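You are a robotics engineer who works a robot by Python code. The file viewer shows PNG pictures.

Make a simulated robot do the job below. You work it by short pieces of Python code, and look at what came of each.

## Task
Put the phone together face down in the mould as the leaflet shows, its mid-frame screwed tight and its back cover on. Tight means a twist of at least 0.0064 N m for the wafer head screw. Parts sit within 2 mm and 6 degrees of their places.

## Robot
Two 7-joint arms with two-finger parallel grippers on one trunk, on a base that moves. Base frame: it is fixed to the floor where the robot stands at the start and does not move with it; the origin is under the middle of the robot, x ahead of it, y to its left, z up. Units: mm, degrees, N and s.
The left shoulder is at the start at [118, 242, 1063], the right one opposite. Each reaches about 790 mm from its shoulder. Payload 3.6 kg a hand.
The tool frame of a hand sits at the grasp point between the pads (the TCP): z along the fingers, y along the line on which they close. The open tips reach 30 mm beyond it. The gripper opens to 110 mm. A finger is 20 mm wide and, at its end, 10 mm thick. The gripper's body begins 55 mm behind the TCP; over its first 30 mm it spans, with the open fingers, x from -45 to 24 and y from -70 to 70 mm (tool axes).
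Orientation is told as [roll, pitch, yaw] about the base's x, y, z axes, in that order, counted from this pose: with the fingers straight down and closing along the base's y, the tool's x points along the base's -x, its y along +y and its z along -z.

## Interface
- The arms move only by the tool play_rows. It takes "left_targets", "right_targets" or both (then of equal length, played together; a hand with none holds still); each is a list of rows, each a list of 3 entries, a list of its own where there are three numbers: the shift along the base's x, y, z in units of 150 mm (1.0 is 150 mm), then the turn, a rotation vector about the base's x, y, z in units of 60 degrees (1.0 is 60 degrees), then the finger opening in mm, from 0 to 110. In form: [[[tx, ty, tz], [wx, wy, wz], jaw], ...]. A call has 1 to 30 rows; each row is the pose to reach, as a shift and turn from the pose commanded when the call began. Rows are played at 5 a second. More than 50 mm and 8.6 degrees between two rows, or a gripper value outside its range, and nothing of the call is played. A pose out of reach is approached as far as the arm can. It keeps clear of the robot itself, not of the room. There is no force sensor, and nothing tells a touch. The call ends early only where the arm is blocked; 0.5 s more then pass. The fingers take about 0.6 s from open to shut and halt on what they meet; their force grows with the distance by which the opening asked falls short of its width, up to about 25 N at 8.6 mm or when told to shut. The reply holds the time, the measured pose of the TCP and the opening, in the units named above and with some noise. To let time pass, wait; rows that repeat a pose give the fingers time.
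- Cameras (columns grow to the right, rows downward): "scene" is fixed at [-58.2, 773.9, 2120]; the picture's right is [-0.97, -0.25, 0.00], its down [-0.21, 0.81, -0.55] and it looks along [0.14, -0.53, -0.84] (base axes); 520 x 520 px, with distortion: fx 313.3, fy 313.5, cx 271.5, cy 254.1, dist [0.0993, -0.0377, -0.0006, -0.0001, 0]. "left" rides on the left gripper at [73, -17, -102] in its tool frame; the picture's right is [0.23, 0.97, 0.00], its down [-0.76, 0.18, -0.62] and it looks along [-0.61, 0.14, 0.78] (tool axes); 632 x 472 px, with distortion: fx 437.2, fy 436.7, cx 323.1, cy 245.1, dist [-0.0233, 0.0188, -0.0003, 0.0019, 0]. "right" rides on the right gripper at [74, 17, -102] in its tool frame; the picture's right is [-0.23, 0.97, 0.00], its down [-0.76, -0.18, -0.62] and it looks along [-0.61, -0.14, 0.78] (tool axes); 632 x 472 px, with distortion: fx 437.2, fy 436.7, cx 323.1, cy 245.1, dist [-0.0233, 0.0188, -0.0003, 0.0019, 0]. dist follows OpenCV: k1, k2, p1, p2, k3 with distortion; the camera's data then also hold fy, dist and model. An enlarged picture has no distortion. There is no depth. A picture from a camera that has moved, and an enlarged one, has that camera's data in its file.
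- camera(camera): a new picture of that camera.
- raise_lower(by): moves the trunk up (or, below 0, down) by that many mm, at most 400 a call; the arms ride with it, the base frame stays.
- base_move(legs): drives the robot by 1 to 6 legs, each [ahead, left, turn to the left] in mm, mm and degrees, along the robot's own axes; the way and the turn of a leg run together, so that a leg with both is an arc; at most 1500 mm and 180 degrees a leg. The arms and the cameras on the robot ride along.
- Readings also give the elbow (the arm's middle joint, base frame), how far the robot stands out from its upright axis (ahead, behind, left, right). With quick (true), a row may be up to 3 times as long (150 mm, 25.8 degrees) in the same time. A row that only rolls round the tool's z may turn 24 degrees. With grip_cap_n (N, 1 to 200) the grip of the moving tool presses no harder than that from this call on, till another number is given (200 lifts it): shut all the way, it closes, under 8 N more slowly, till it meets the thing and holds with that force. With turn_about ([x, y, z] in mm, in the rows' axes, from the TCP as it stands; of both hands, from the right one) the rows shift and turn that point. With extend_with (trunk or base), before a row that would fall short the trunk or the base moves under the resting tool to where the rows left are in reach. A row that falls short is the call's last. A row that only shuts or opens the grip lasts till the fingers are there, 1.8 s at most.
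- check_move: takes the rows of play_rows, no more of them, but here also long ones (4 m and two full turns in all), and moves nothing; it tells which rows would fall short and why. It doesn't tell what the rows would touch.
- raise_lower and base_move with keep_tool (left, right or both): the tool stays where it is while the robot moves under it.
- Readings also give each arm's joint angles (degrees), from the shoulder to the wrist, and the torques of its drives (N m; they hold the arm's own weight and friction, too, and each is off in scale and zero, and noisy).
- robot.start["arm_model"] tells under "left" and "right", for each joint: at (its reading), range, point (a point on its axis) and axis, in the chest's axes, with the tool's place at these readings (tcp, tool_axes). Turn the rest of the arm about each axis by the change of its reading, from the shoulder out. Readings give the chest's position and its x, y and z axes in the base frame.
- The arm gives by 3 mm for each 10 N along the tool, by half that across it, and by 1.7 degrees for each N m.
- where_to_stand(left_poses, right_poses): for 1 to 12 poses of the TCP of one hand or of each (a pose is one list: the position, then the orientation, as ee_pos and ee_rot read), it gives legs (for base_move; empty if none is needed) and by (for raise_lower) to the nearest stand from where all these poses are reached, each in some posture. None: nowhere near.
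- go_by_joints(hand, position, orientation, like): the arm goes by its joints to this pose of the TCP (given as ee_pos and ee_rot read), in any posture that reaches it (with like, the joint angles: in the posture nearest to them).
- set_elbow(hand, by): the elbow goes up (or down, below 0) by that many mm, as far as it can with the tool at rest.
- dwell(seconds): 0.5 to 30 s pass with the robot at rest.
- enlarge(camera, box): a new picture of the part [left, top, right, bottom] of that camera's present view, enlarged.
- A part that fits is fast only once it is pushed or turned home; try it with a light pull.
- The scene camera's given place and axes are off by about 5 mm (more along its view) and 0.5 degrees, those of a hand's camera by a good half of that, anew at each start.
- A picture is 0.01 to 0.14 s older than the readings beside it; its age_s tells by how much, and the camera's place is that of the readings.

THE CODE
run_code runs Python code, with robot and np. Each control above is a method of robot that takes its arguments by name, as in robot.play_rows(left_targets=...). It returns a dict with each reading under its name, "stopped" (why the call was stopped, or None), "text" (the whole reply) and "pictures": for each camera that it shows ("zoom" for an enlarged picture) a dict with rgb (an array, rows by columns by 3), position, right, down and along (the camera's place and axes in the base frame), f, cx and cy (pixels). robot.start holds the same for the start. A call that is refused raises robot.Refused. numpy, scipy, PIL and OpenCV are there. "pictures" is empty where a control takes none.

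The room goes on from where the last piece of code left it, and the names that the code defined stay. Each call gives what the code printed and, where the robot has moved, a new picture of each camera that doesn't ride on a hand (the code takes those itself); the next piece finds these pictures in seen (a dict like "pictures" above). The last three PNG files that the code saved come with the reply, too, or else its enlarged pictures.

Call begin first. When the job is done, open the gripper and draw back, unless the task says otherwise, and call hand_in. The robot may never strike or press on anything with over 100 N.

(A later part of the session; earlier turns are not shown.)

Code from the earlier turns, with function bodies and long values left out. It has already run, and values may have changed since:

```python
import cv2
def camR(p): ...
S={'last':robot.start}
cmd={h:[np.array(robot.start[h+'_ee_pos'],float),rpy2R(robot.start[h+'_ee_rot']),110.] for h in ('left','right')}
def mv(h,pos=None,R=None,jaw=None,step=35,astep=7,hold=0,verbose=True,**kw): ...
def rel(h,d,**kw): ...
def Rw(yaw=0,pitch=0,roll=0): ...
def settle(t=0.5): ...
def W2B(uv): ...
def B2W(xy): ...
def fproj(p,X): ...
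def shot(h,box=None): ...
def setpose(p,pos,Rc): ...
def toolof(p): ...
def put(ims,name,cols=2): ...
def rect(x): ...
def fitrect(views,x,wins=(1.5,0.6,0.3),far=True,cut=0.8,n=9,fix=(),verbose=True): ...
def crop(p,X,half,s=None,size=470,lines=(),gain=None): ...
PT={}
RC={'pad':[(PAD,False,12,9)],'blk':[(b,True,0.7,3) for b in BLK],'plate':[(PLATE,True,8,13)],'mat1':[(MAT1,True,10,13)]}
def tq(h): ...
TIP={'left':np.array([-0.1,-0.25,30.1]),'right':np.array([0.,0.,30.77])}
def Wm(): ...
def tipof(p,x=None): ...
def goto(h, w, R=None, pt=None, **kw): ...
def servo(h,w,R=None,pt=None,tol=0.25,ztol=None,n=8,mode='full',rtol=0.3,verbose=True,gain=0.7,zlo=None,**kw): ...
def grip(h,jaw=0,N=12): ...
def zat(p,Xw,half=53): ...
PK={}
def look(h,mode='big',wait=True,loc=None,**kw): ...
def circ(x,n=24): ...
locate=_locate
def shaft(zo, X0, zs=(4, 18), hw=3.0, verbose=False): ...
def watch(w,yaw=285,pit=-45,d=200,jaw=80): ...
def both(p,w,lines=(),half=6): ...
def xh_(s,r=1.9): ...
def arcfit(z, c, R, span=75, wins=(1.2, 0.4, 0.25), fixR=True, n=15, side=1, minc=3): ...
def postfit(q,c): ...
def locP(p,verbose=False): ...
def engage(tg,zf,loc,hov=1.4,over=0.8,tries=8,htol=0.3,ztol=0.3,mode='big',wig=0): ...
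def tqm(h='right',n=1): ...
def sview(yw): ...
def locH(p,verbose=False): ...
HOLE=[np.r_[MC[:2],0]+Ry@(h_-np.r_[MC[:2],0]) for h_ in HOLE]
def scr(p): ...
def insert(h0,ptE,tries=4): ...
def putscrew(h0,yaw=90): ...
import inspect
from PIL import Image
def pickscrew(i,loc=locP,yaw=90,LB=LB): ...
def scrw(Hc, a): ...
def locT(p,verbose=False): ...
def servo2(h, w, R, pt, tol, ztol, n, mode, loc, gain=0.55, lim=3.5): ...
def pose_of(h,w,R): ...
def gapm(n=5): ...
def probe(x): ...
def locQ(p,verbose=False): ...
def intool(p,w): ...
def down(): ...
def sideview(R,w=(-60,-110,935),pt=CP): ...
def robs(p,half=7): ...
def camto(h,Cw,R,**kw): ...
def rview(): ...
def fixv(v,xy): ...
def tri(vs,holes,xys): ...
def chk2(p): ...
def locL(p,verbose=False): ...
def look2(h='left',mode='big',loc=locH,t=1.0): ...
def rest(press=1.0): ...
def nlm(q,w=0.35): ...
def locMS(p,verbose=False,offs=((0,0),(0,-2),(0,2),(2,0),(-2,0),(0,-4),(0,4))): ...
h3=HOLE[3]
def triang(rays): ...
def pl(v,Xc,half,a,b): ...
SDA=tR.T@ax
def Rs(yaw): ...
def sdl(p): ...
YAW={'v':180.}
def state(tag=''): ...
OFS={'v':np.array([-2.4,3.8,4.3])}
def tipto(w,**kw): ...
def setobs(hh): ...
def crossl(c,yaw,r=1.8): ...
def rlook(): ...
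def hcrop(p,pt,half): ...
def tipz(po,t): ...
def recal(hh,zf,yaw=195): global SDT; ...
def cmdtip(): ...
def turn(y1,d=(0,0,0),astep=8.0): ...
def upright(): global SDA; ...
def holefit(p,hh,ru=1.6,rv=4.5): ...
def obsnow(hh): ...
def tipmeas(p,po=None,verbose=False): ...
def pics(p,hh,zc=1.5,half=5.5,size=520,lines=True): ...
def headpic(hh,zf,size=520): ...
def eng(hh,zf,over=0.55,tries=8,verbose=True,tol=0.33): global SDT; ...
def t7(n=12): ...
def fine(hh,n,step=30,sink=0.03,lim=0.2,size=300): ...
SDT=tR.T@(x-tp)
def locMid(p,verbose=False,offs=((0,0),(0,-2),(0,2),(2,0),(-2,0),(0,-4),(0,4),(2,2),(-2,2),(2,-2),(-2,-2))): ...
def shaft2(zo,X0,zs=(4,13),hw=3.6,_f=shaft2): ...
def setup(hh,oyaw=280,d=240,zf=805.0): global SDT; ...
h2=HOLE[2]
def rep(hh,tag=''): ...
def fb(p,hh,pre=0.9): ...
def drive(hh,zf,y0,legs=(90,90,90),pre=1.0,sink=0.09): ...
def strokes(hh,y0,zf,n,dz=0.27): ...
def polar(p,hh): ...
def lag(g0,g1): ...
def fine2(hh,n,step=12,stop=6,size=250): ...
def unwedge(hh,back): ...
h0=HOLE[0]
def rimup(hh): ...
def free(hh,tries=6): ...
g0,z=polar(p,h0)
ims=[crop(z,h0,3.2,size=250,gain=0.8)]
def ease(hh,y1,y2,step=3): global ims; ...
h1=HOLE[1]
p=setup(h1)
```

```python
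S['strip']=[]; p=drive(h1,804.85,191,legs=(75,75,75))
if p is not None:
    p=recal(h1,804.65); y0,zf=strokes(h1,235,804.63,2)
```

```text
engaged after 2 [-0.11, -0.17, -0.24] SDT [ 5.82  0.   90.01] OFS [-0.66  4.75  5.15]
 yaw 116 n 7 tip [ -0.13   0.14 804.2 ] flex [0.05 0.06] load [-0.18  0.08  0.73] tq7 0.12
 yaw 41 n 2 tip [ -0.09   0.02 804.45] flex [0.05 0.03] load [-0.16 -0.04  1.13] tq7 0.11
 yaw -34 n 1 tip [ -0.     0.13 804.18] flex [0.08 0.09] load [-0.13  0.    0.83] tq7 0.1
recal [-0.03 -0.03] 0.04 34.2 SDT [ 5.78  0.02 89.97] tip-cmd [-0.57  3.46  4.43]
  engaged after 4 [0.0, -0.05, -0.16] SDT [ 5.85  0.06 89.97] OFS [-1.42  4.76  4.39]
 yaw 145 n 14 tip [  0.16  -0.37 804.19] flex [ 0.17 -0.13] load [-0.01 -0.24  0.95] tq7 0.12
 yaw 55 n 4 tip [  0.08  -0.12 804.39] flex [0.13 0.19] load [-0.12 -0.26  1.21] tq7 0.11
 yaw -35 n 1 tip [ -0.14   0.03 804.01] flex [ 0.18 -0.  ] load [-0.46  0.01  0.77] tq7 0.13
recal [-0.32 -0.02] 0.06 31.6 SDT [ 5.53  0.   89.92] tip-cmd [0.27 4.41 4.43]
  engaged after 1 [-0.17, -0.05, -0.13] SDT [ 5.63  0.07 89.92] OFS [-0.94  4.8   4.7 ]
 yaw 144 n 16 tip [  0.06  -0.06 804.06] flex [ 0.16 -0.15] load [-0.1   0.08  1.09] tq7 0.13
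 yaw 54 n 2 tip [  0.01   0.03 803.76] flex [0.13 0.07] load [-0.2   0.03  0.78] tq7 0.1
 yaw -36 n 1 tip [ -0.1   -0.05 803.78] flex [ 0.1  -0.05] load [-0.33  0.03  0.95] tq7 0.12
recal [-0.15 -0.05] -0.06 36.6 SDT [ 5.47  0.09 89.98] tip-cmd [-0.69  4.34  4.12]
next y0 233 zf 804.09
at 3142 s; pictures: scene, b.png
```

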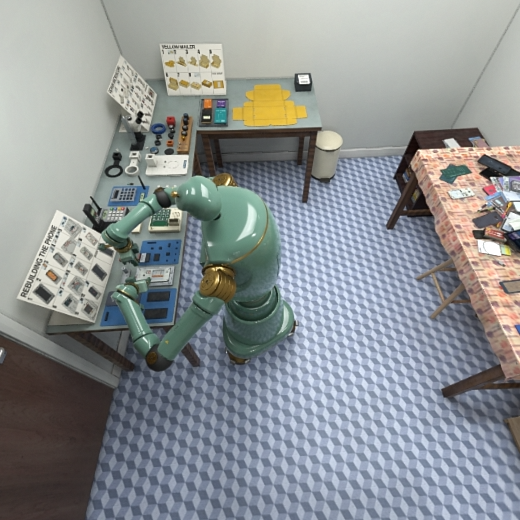

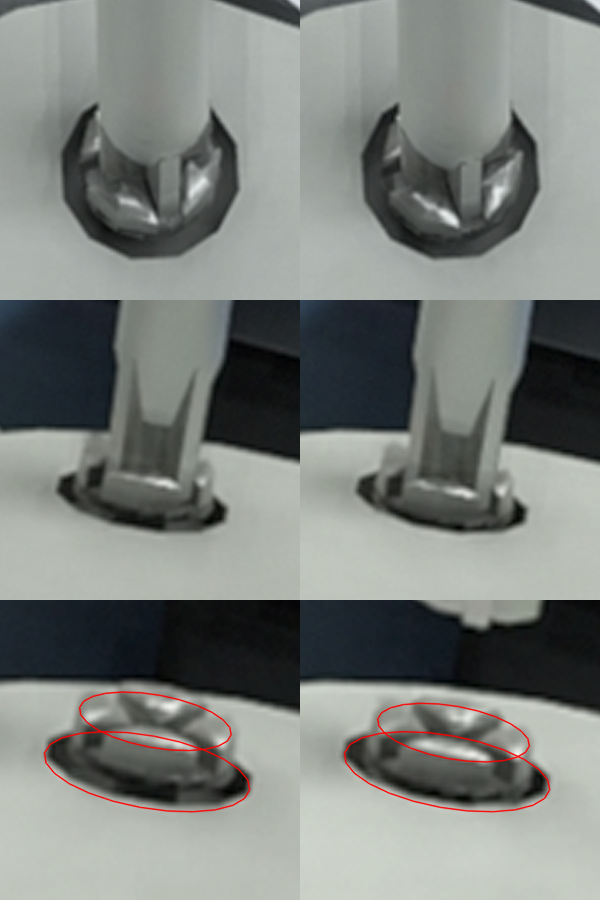

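```python
y0,zf=strokes(h1,y0,804.13,3,dz=0.26)
```

```text
engaged after 1 [0.07, -0.01, -0.27] SDT [ 5.6   0.05 89.98] OFS [-1.19  4.79  4.97]
 yaw 143 n 17 tip [  0.08  -0.17 803.67] flex [ 0.06 -0.01] load [ 0.01 -0.16  0.93] tq7 0.13
 yaw 53 n 5 tip [  0.02  -0.11 803.8 ] flex [0.12 0.07] load [-0.13 -0.17  1.13] tq7 0.12
 yaw -37 n 1 tip [ -0.05   0.01 803.63] flex [ 0.28 -0.04] load [-0.41  0.02  0.94] tq7 0.08
recal [-0.37 -0.12] -0.06 36.5 SDT [ 5.21  0.07 90.05] tip-cmd [0.19 3.91 5.19]
  engaged after 2 [0.02, 0.0, -0.33] SDT [ 5.18  0.04 90.05] OFS [-0.94  4.7   4.34]
 yaw 142 n 16 tip [  0.06  -0.27 803.47] flex [ 0.14 -0.02] load [-0.08 -0.25  0.99] tq7 0.1
 yaw 52 n 5 tip [ -0.1   -0.12 803.64] flex [0.4 0.5] load [-0.57 -0.61  1.21] tq7 0.11
 yaw -38 n 2 tip [  0.01   0.   803.63] flex [ 0.51 -0.2 ] load [-0.74 -0.01  1.13] tq7 0.08
recal [-0.6  -0.18] -0.1 33.2 SDT [ 4.56  0.07 90.16] tip-cmd [-0.8   4.28  5.33]
  engaged after 2 [-0.07, -0.08, 0.19] SDT [ 4.44  0.01 90.16] OFS [-1.14  4.46  5.02]
 yaw 141 n 17 tip [ -0.04  -0.11 802.97] flex [ 0.24 -0.18] load [-0.28  0.07  0.75] tq7 0.09
 yaw 51 n 4 tip [  0.07  -0.06 803.2 ] flex [0.36 0.51] load [-0.4  -0.5   1.14] tq7 0.12
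 yaw -39 n 2 tip [ -0.08   0.17 803.08] flex [ 0.3 -0.1] load [-0.65  0.12  1.  ] tq7 0.09
recal [-0.43 -0.12] 0.1 35.7 SDT [ 3.99  0.01 90.07] tip-cmd [-0.49  4.39  4.65]
next y0 230 zf 803.35
at 3213 s; pictures: scene, b.png
```

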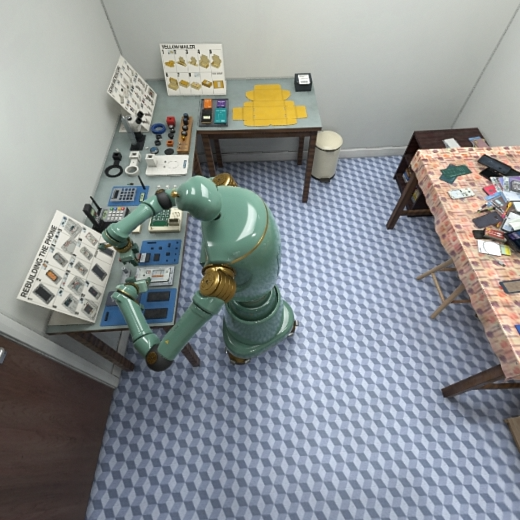

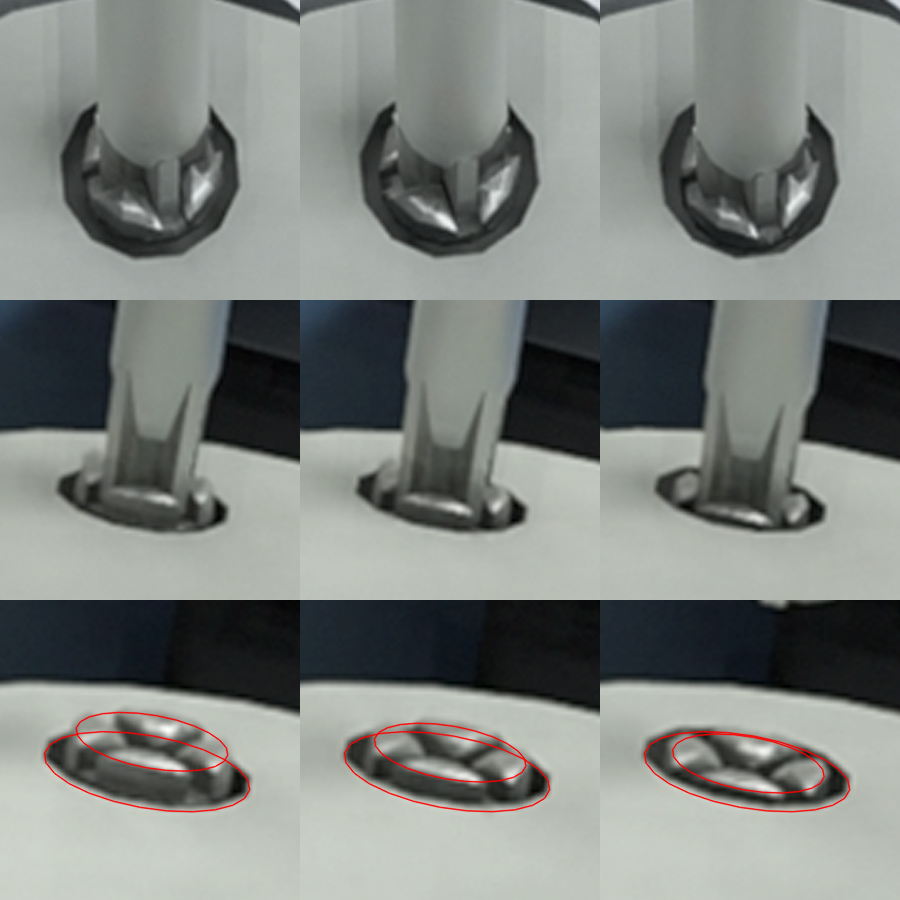

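```python
DS=np.array([-0.4,0.15,0])
upright(); turn(y0); p=eng(h1,803.35)
if p['done']:
    OFS['v']=0.6*OFS['m']+0.4*OFS['v']; tipto(np.r_[h1[:2],803.35-1.3]); turn(YAW['v']-75); p=rep(h1); turn(YAW['v']-75,d=fb(p,h1)); print(fine2(h1,11,stop=12))
```

```text
engaged after 12 [-0.04, -0.1, -0.38] SDT [ 4.07  0.09 90.07] OFS [-0.74  4.49  4.39]
 yaw 155 n 11 tip [  0.17  -0.25 802.99] flex [0.22 0.01] load [-0.05 -0.26  0.94] tq7 0.11
 yaw 80 n 3 tip [ -0.1   -0.1  802.71] flex [0.11 0.2 ] load [-0.31 -0.31  0.64] tq7 0.11
 yaw 68 n 2 tip [ -0.08   0.03 802.71] flex [0.19 0.25] load [-0.4  -0.28  0.73] tq7 0.11
     lag -3 0.9 cum 0
 yaw 56 n 3 tip [  0.09   0.13 802.68] flex [0.27 0.22] load [-0.36 -0.21  0.76] tq7 0.09
     lag 3 0.85 cum 2
 yaw 44 n 5 tip [  0.15  -0.12 803.26] flex [0.4  0.31] load [-0.5  -0.62  1.39] tq7 0.1
     lag 1 0.76 cum 2
 yaw 32 n 3 tip [  0.31  -0.02 803.08] flex [0.37 0.16] load [-0.42 -0.45  1.1 ] tq7 0.13
     lag -1 0.89 cum 0
 yaw 20 n 4 tip [  0.14   0.   802.98] flex [0.34 0.09] load [-0.66 -0.4   0.95] tq7 0.12
     lag 4 0.86 cum 3
 yaw 8 n 4 tip [  0.18  -0.07 802.99] flex [ 0.23 -0.04] load [-0.61 -0.37  0.96] tq7 0.13
     lag 2 0.93 cum 4
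 yaw -4 n 3 tip [  0.21  -0.11 802.93] flex [ 0.05 -0.09] load [-0.46 -0.35  0.89] tq7 0.12
     lag 4 0.92 cum 7
 yaw -16 n 3 tip [  0.2   -0.12 802.91] flex [ 0.03 -0.1 ] load [-0.46 -0.33  0.89] tq7 0.17
     lag 9 0.73 cum 15
True
at 3250 s; pictures: scene, a.png
```

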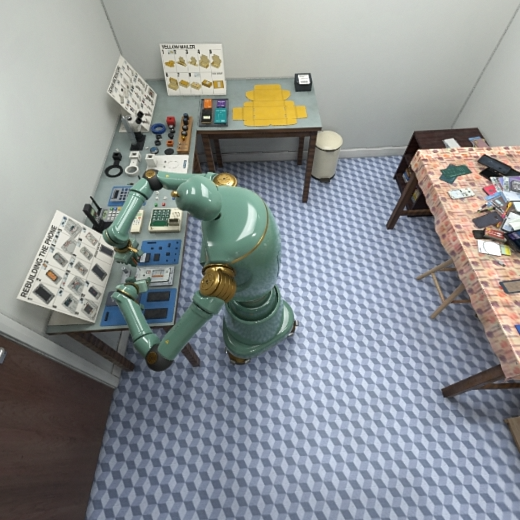

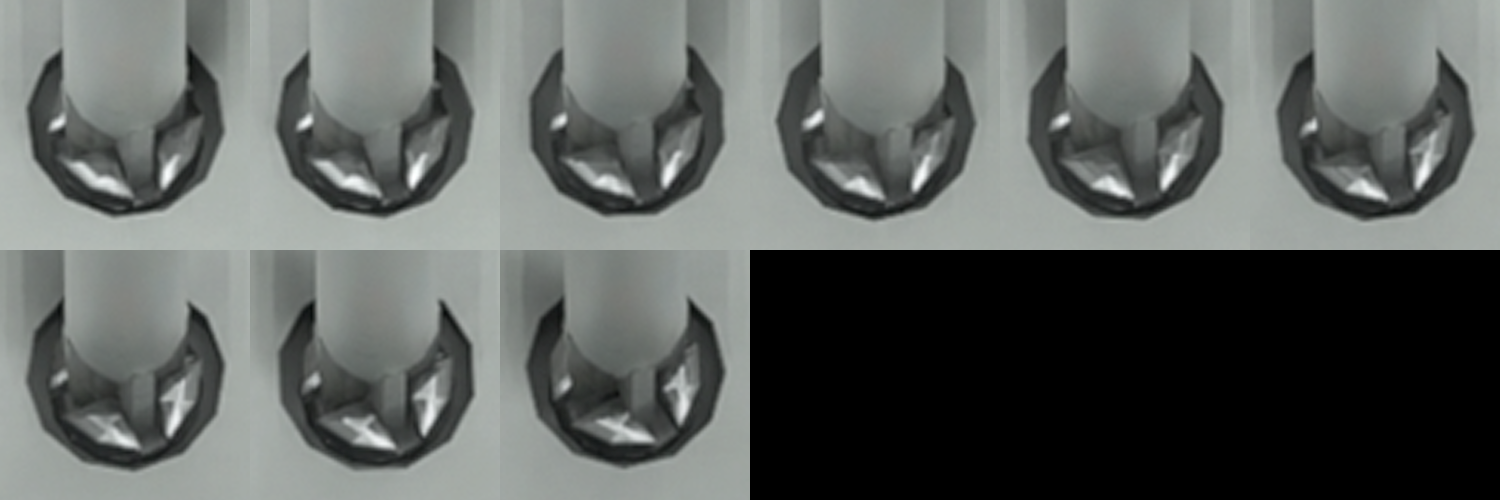

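```python
fine2(h1,1,step=5,stop=3); print(np.mean([settle()['right_joint torques'][6] for i in range(3)]))
ims=[]; OFS['v']=OFS['m'].copy()
def ease(hh,y1,y2,step=3):
    global ims
    turn(y1); q=obsnow(hh); p=rlook(); t=tipof(p,SDT)-hh; rel('right',[0,0,0.4-(cmdtip()+OFS['v']-hh)[2]],verbose=False)
    while True:
        p=rlook(); t=tipof(p,SDT)-hh; d,s=rimup(hh); print(YAW['v'],'tip',t,'rim',d,round(s),tq('right')[6]); ims.append(crop(zat(p,hh,53),hh,3.2,size=250,gain=0.8))
        if d[2]<0.35 and t[2]>0.35 and t[2]-d[2]>0.3: return True
        if YAW['v']+step>y2: return False
        turn(YAW['v']+step,d=(0,0,0.7*(0.7-t[2])))
print(ease(h1,-8,10)); put(ims,'a.png',cols=len(ims))
```

```text
yaw -16 n 3 tip [  0.21  -0.14 802.92] flex [ 0.03 -0.13] load [-0.45 -0.31  0.89] tq7 0.2
 yaw -21 n 2 tip [  0.22  -0.17 802.9 ] flex [-0.03 -0.12] load [-0.39 -0.32  0.88] tq7 0.22
     lag 3 0.97 cum 2
0.22666666666666666
-8 tip [ 0.32 -0.01 -0.62] rim [-0.12 -0.13  0.26] 45 0.16
-5 tip [-0.09 -0.04  1.14] rim [ 0.12 -0.62  1.73] 43 0.16
-2 tip [ 0.08 -0.    0.38] rim [ 0.21 -0.36  1.12] 44 0.15
1 tip [-0.04 -0.22  1.61] rim [ 0.07 -0.79  2.15] 42 0.11
4 tip [ 1.29 -0.16  0.93] rim [ 0.02 -0.07  0.19] 46 0.12
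True
at 3260 s; pictures: scene, a.png
```

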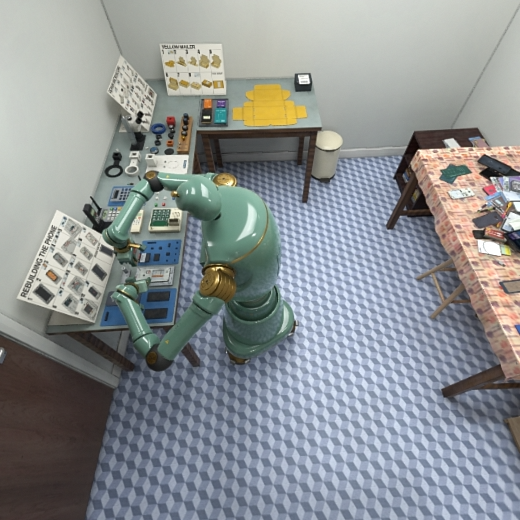

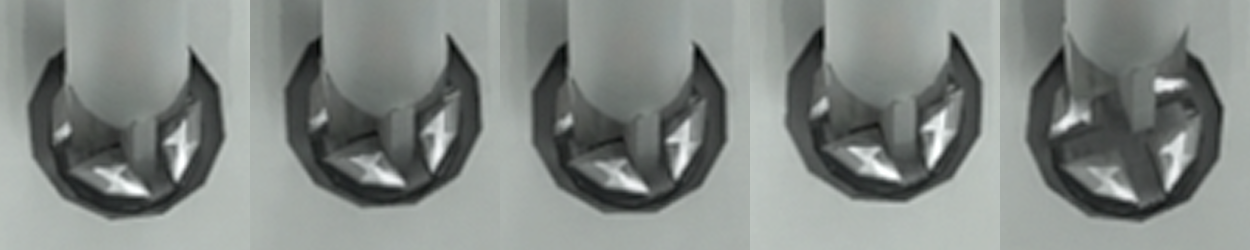

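```python
rel('right',[0,0,6],verbose=False); obsnow(h1); hp=[headpic(h1,803.15,380)]
rel('right',[0,0,25],verbose=False)
t=B2W(cmd['left'][0]+cmd['left'][1]@TIP['left']); goto('left',[t[0],t[1]+60,900],verbose=False); goto('left',[-60,200,950],Rw(270,-30),verbose=False)
def rect_head(p,hh,size=380):
    q=holefit(p,hh,1.5,1.5); Xc=np.r_[hh[:2],803.2]; z=zat(q,Xc,53); g=np.linspace(-2.8,2.8,size); P=Xc+np.stack(np.broadcast_arrays(g[None,:],-g[:,None],0.),-1); uv=fproj(z,W2B(P)).astype(np.float32); im=cv2.remap(z['rgb'],uv[...,0],uv[...,1],cv2.INTER_CUBIC); return (255*(im/255.)**0.7).astype(np.uint8)
def wl(im,a0,size=380):
    im=im.copy(); c=size/2; k=size/5.6
    for a in (a0,a0+90):
        e=np.array([np.cos(np.radians(a)),-np.sin(np.radians(a))]); f=np.array([-e[1],e[0]])
        for s in (-0.36,0.36): cv2.line(im,tuple(np.round((c+k*(-2*e+s*f))*16).astype(int).tolist()),tuple(np.round((c+k*(2*e+s*f))*16).astype(int).tolist()),(255,0,0),1,cv2.LINE_AA,4)
    return im
turn(150); ims=[]
for hh in (h1,h0,h2,h3):
    tipto([hh[0]-7,hh[1]-4,822]); p=rlook(); ims.append(rect_head(p,hh))
S['heads']=ims
put([wl(i_,a) for i_,a in zip(ims,(11,67,51,59))]+ims,'a.png',cols=4); put(hp,'b.png',cols=1)
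```

```text
at 3274 s; pictures: scene, a.png, b.png
```

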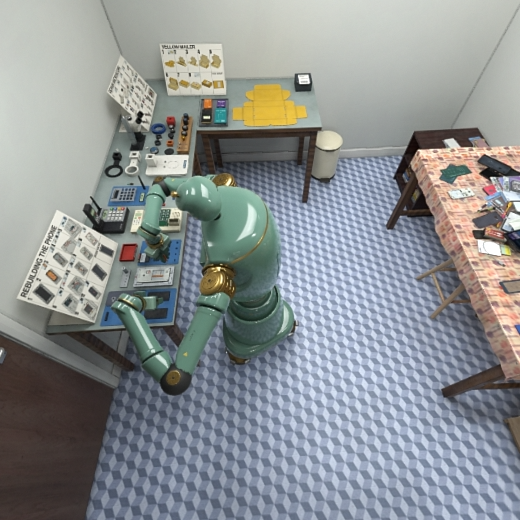

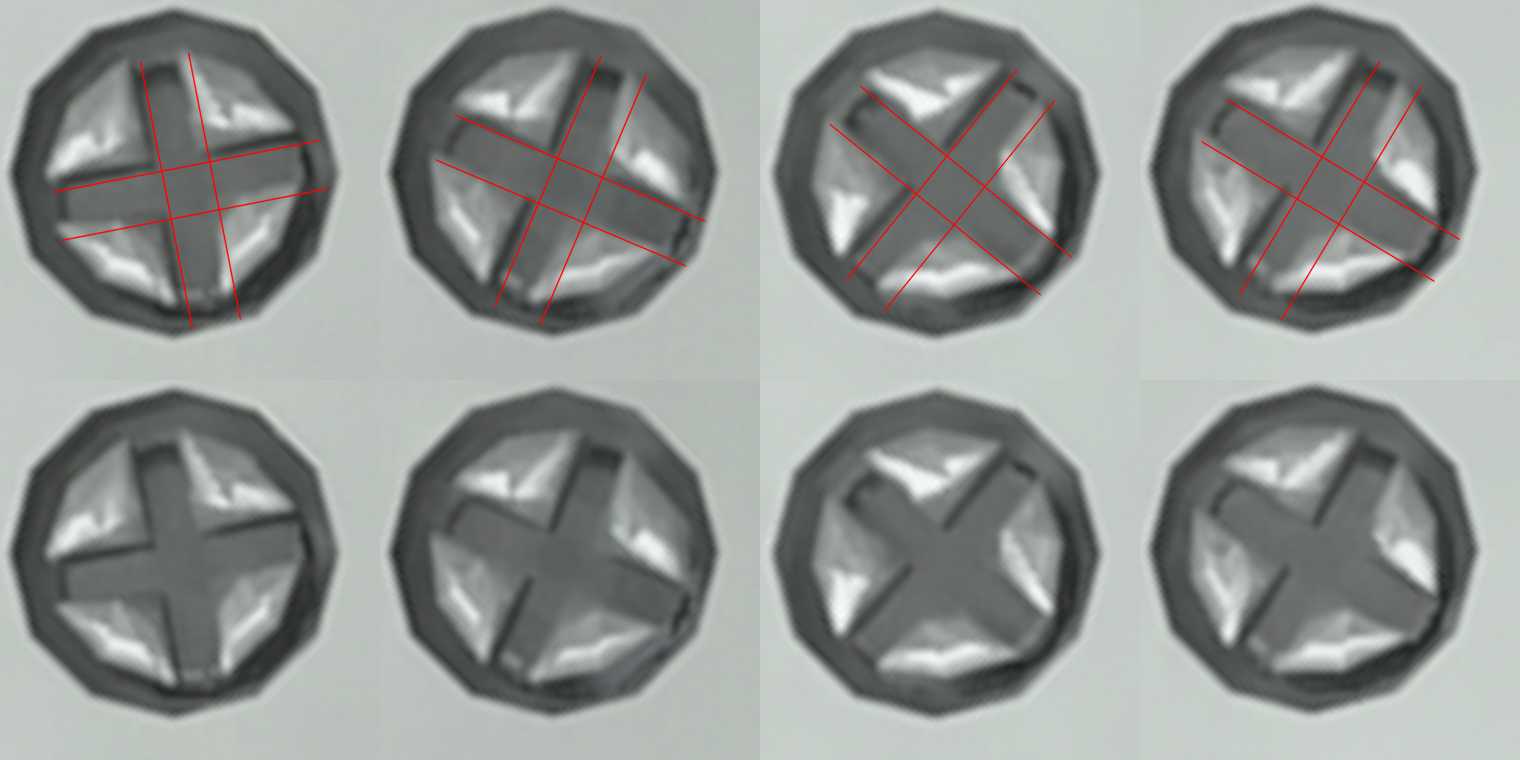

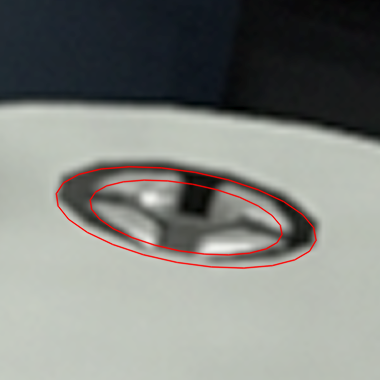

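```python
p=setup(h3,zf=803.2)
upright(); turn(149); p=eng(h3,803.2)
if p['done']:
    OFS['v']=0.6*OFS['m']+0.4*OFS['v']; tipto(np.r_[h3[:2],803.2-1.3]); print(np.mean([settle()['right_joint torques'][6] for i in range(3)])); print(fine2(h3,4,step=7,stop=15)); print(np.mean([settle()['right_joint torques'][6] for i in range(3)]))
```

```text
left tips [-86.02  48.97 845.65]
observer 10 [-127.4   190.15  884.47]
15 16 [-1.48  4.54  5.89] [ 106   19 -100  116  118  -96  110]
105 7 [0.38 3.66 4.22] [  93   20  -88  116  120 -112   26]
195 14 [-0.34  3.77  5.14] [  81   18  -76  116  125 -133  -53]
rim 46.628796 [ 0.5   0.24 -0.25]
recal [0.35 0.2 ] -0.06 34.8 SDT [ 4.46 -0.01 90.13] tip-cmd [-1.02  4.68  5.53]
  engaged after 3 [0.08, -0.02, -0.85] SDT [ 4.87  0.01 90.12] OFS [-1.03  4.4   5.04]
0.12333333333333334
 yaw 149 n 14 tip [  0.07  -0.16 802.78] flex [-0.05 -0.09] load [ 0.12 -0.07  0.88] tq7 0.12
 yaw 142 n 11 tip [  0.05  -0.27 802.99] flex [-0.05 -0.07] load [ 0.11 -0.18  1.11] tq7 0.15
     lag 6 0.96 cum 5
 yaw 135 n 9 tip [  0.23  -0.37 802.93] flex [ 0.08 -0.21] load [ 0.17 -0.12  0.99] tq7 0.12
     lag 7 0.92 cum 11
 yaw 128 n 7 tip [  0.17  -0.31 802.61] flex [ 0.07 -0.19] load [ 0.11 -0.01  0.66] tq7 0.19
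     lag 5 0.92 cum 15
True
0.18333333333333335
at 3312 s; pictures: scene, a.png
```

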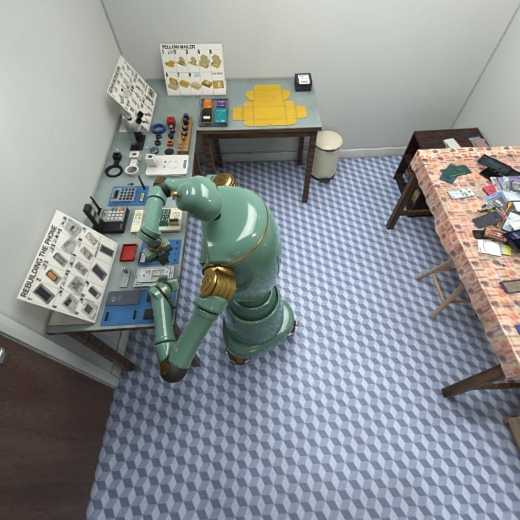

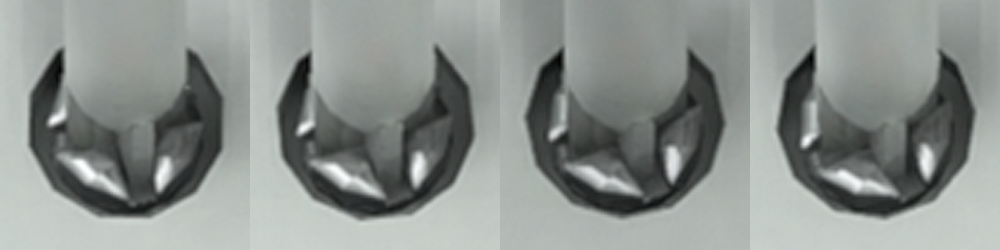

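```python
ims=[]; OFS['v']=OFS['m'].copy()
ok=ease(h3,142,153); print(ok)
if ok:
    rel('right',[0,0,4],verbose=False); print(rimup(h3)); p=recal(h3,803.2); ims.append(headpic(h3,803.15,250))
    rel('right',[0,0,40],verbose=False); upright()
    t=B2W(cmd['left'][0]+cmd['left'][1]@TIP['left']); goto('left',[t[0],t[1]+60,900],verbose=False)
put(ims,'a.png',cols=len(ims))
```

```text
142 tip [-0.37 -0.18  0.55] rim [-0.14 -0.07  0.09] 45 0.12
True
(array([-0.14, -0.05,  0.03]), np.float32(49.25174))
recal [-0.47 -0.05] -0.06 27.7 SDT [ 4.4  -0.06 90.19] tip-cmd [0.45 2.6  4.75]
at 3321 s; pictures: scene, a.png
```

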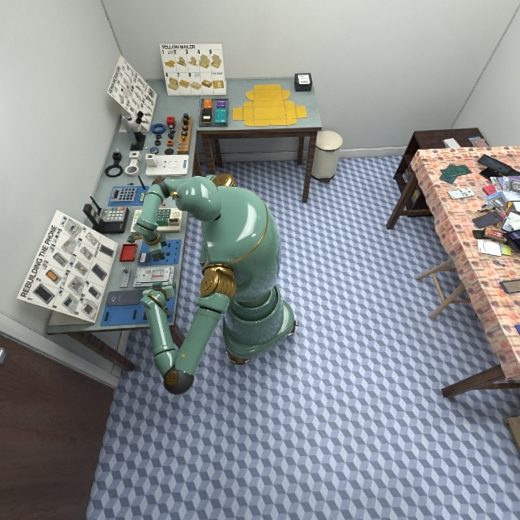

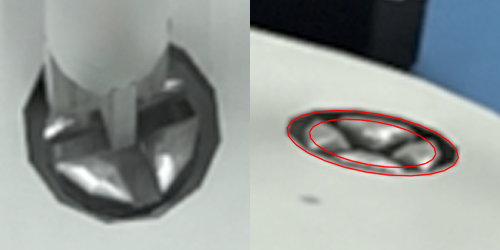

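```python
goto('left',[-60,200,950],Rw(270,-30),verbose=False)
TU=RC['hold'][0][0][:3].copy()
tipto([0,-30,865]); turn(90); upright(); tipto([TU[0],TU[1],865]); tipto([TU[0],TU[1],842])
def locU(p,verbose=False):
    q=locate(p,None,[k for k in RC if k not in('posts','sblk')],verbose=verbose,sp=3.0,wins=(4,1.0,0.45))
    q2=locate(p,[],['hold','hplate','posts'],prior=q,centre=TU,sp=np.array([1,1,0.3]),wins=(0.8,0.4,0.25),verbose=verbose)
    return q2
p=look('right','big',loc=lambda p:locU(p,True)); print(tipof(p,SDT))
p=servo('right',[TU[0],TU[1],830],Rs(90),pt=SDT,tol=0.45,ztol=0.9,mode='big',loc=locU,n=8,gain=0.55)
z=zat(p,TU,53); put([crop(z,TU,11,size=600,gain=0.8,lines=[B2W(l) for l in sdl(p)]+[circ(np.r_[TU,8.0]),circ(np.r_[TU,3.5])])],'a.png',cols=1); Image.fromarray(p['rgb'][::-1,::-1]).save('b.png')
```

```text
loc lm 10 edge 156 med 0.066 corr [-0.28 -0.06  0.05 -0.07  0.03 -0.01] sd [0.17 0.12 0.14 0.03 0.04 0.02]
  loc lm 0 edge 96 med 0.030 corr [-0.03 -0.13  0.37 -0.06  0.01 -0.02] sd [0.03 0.06 0.18 0.04 0.05 0.05]
[133.87 -32.44 842.66]
servo right it 5 at [135.03 -32.21 830.37] err [-0.21  0.04  0.37] rot err [ 0.09 -0.06  0.08] sd [0.03 0.06 0.16] OK
at 3335 s; pictures: scene, a.png, b.png
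```

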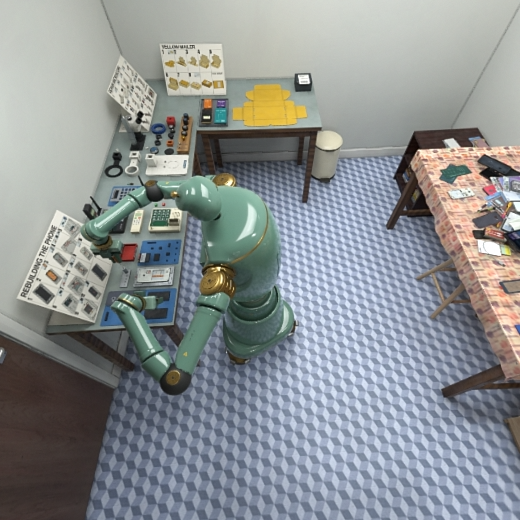

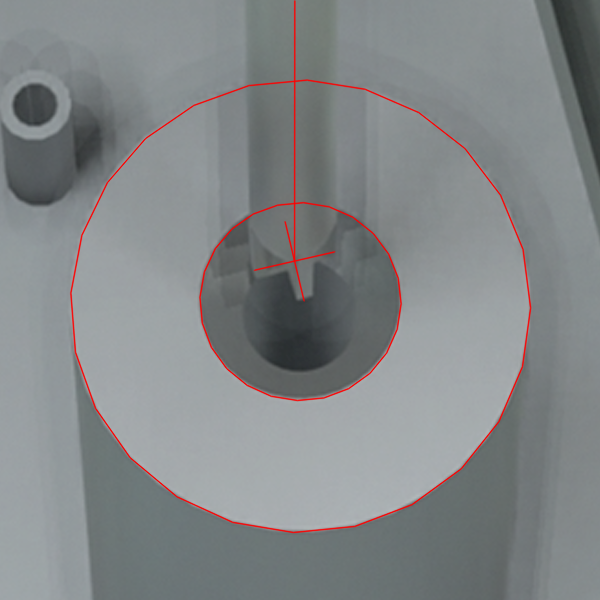

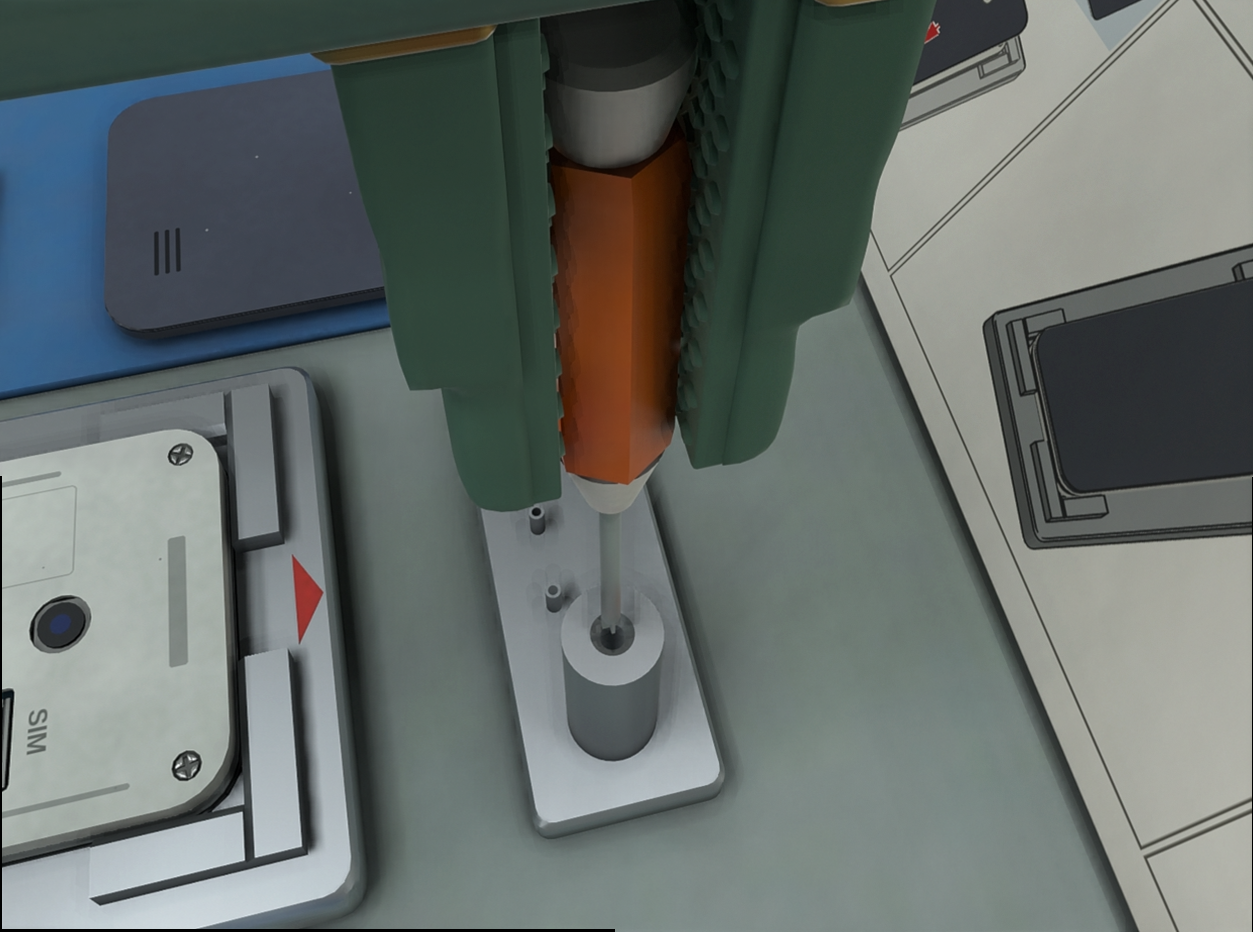

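```python
t=tipof(p,SDT); z0=t[2]; c0=cmdtip()[2]
for zt in (826,821,812,803,795,791):
    rel('right',Wm()@np.r_[(TU-t)[:2]*0.5,(zt-z0)-(cmdtip()[2]-c0)],verbose=False,step=6); p=look('right','big',loc=locU); t=tipof(p,SDT); a=Wm().T@toolof(p)[1]@SDA
    print(zt,t-np.r_[TU[:2],zt],np.degrees(a[:2]),tq('right')[[0,2]])
    if t[2]-zt>1.8: print('held up'); break
Image.fromarray(p['rgb'][::-1,::-1]).save('a.png')
```

```text
826 [-0.42  0.25  0.07] [0.06 0.07] [17.14  6.15]
821 [ 0.12  0.41 -0.61] [0.08 0.07] [17.25  6.14]
812 [-0.47 -0.03 -0.44] [0.16 0.14] [17.18  6.18]
803 [-0.01 -0.55 -0.76] [ 0.01 -0.15] [17.16  5.81]
795 [ 0.32 -0.46  0.32] [-0.15 -0.34] [17.07  5.92]
791 [ 0.26 -0.54  0.9 ] [-0.16 -0.32] [16.64  5.79]
at 3342 s; pictures: scene, a.png
```

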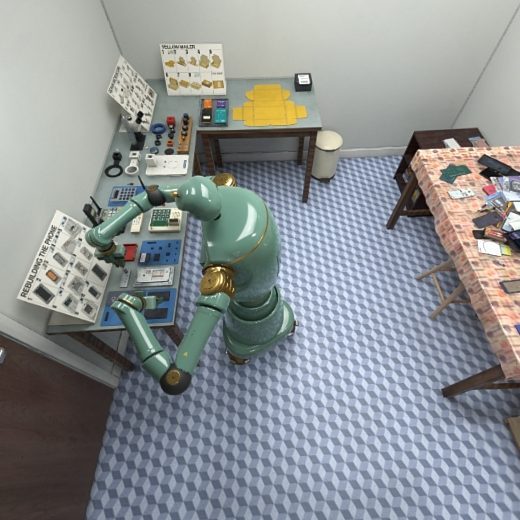

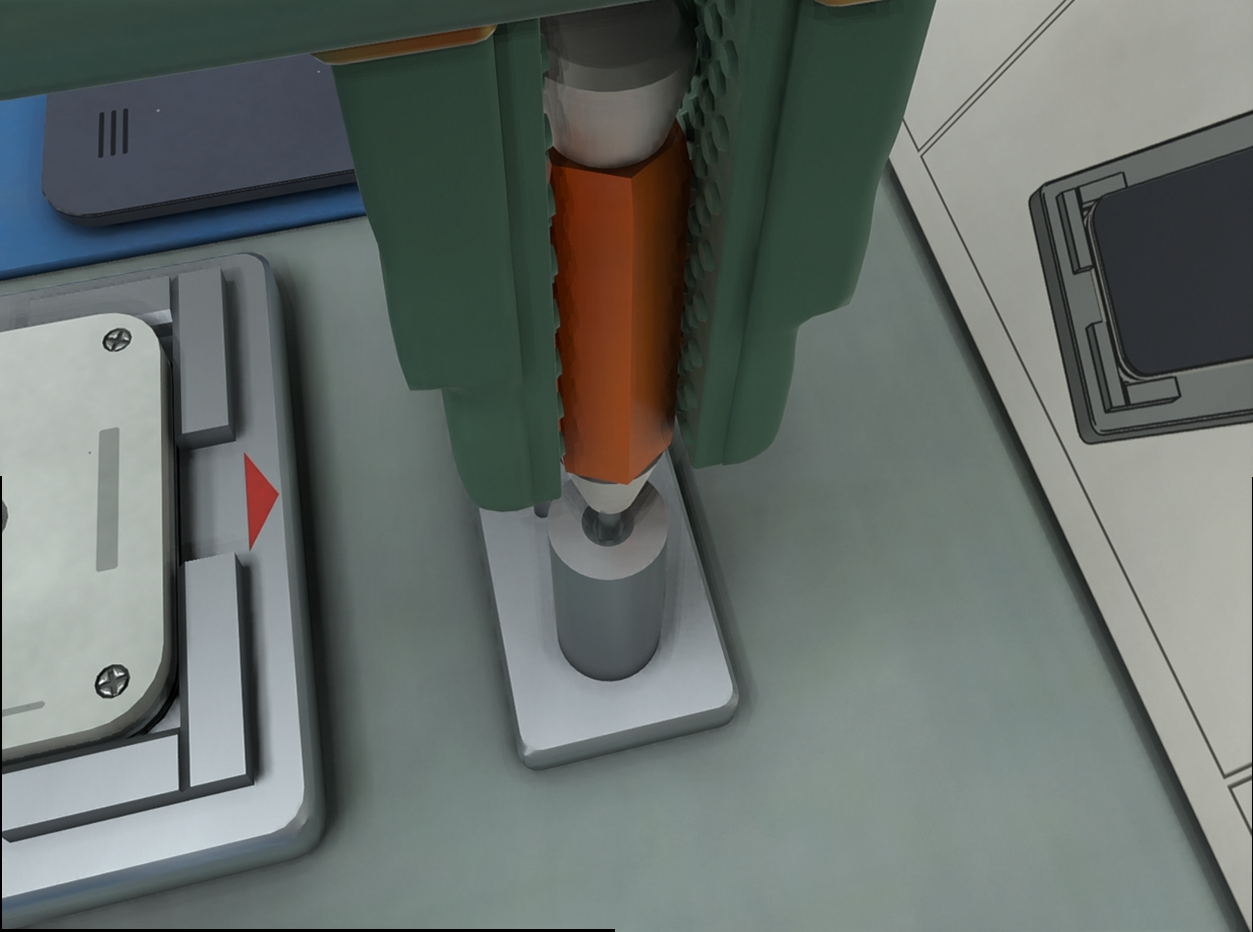

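```python
rel('right',Wm()@np.array([-0.1,0.3,-2.2]),verbose=False); p=look('right','big',loc=locU); t=tipof(p,SDT); print(t,tq('right')[[0,2]])
mv('right',jaw=18,verbose=False); settle(); mv('right',jaw=45,verbose=False); settle(1.0)
a=shot('right')['rgb'][::-1,::-1]
rel('right',[0,0,85],verbose=False,step=20); settle(); b=shot('right')['rgb'][::-1,::-1]
put([a,b],'a.png',cols=2)
```

```text
[135.31 -32.79 789.18] [16.89  6.  ]
at 3348 s; pictures: scene, a.png
```

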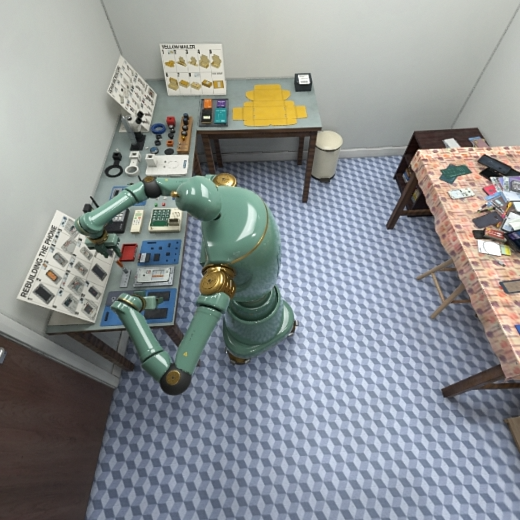

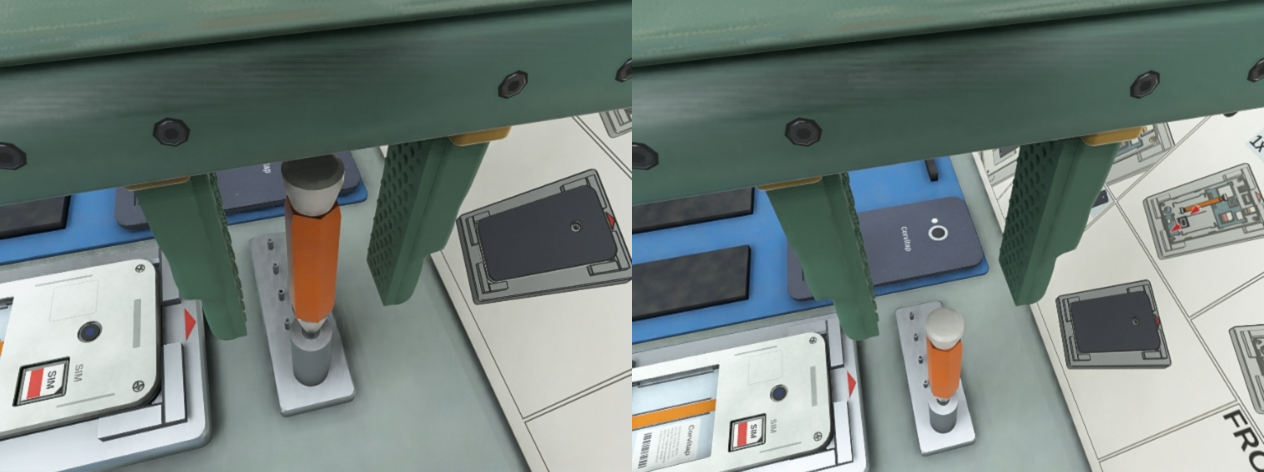

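```python
print(PT['batt'],PT.get('cover'),RC['batt'],PK.keys(),PK.get('batt'))
t=B2W(cmd['right'][0]+cmd['right'][1]@TIP['right']); print(t)
goto('right',[60,-100,960],verbose=False)
b=shot('left'); Image.fromarray(b['rgb'][::-1,::-1]).save('b.png')
zs=robot.enlarge(camera='scene',box=[60,240,120,330])['pictures']['zoom']; Image.fromarray(np.rot90(zs['rgb'],-1)).save('a.png')
```

```text
[  63.84 -107.19  795.69   53.41   51.35    0.04] None [(array([  63.84, -107.19,  795.69,   53.41,   51.35,    0.04]), True, 0.6, 5)] dict_keys(['fcam', 'ear', 'jack', 'board', 'batt', 'sub', 'ring']) [-19.17   0.02 799.83  56.02  53.98   0.02]
[136.12 -33.76 927.37]
at 3349 s; pictures: scene, b.png, a.png
```

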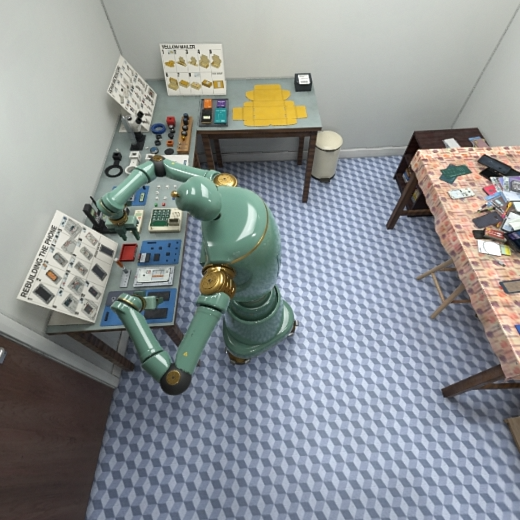

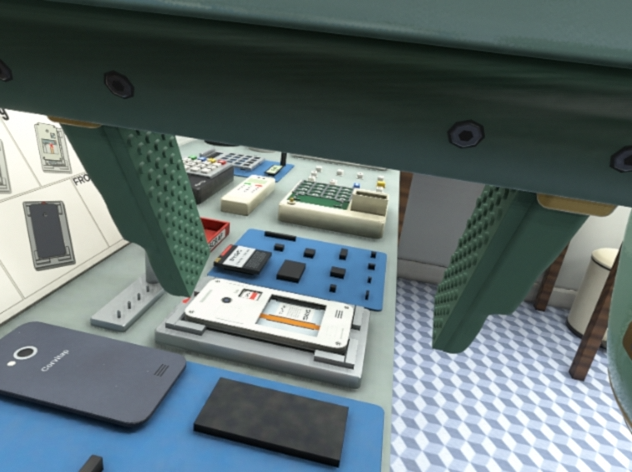

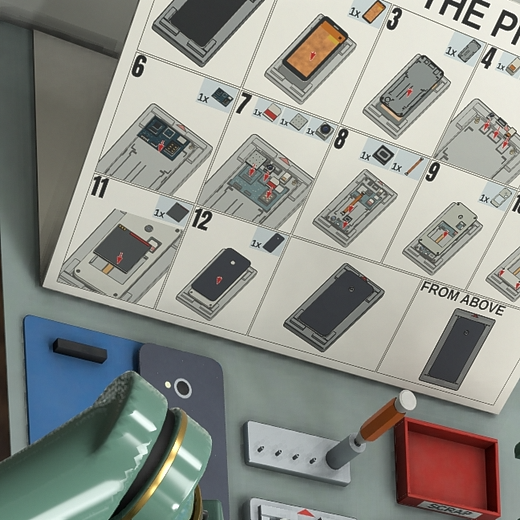

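```python
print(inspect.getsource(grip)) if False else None
xb_=PT['batt']
def locB(p,verbose=False):
    return locate(p,['batt','mould','cover'],['batt','blk','plate','mat1','ris','hplate'],verbose=verbose,sp=3,wins=(4,1.2,0.5))
V=[]
for w,R in (([xb_[0]-5,xb_[1]-8,830],Rw(90)),([xb_[0]-15,xb_[1],830],Rw(0))):
    goto('right',w,R,jaw=75,verbose=False); q=look('right','big',loc=lambda p:locB(p,True)); V.append(q); print(tipof(q),S['last']['right_joint angles'])
xb2=fitrect(V,xb_,far=True,cut=1.5,n=9,fix=(2,)); 
def boxl2(x,z0): return [W2B(rect(x)),W2B(rect(np.r_[x[:2],z0,x[3:]]))]
ims=[]
for q in V:
    ims.append(crop(q,xb_[:3],42,size=750,gain=0.7,lines=[rect(xb2),rect(np.r_[xb2[:2],790.5,xb2[3:]])]))
put(ims,'a.png',cols=2)
ims=[]
for s in ((-1,-1),(-1,1),(1,1),(1,-1)):
    X=xb2[:3]+[s[0]*26,s[1]*25,-2]; ims.append(crop(zat(q,X,53),X,7,size=400,gain=0.6,lines=[rect(xb2),rect(np.r_[xb2[:2],790.5,xb2[3:]])]))
put(ims,'b.png',cols=4)
```

```text
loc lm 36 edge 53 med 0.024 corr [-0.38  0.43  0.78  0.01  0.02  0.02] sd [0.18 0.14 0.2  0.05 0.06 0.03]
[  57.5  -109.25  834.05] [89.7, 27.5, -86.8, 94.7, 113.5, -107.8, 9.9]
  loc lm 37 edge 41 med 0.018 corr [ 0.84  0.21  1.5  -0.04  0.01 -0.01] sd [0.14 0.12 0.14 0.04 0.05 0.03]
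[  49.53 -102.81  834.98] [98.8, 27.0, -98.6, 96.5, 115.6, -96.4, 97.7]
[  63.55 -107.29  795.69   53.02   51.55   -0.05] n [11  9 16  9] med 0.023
at 3354 s; pictures: scene, a.png, b.png
```

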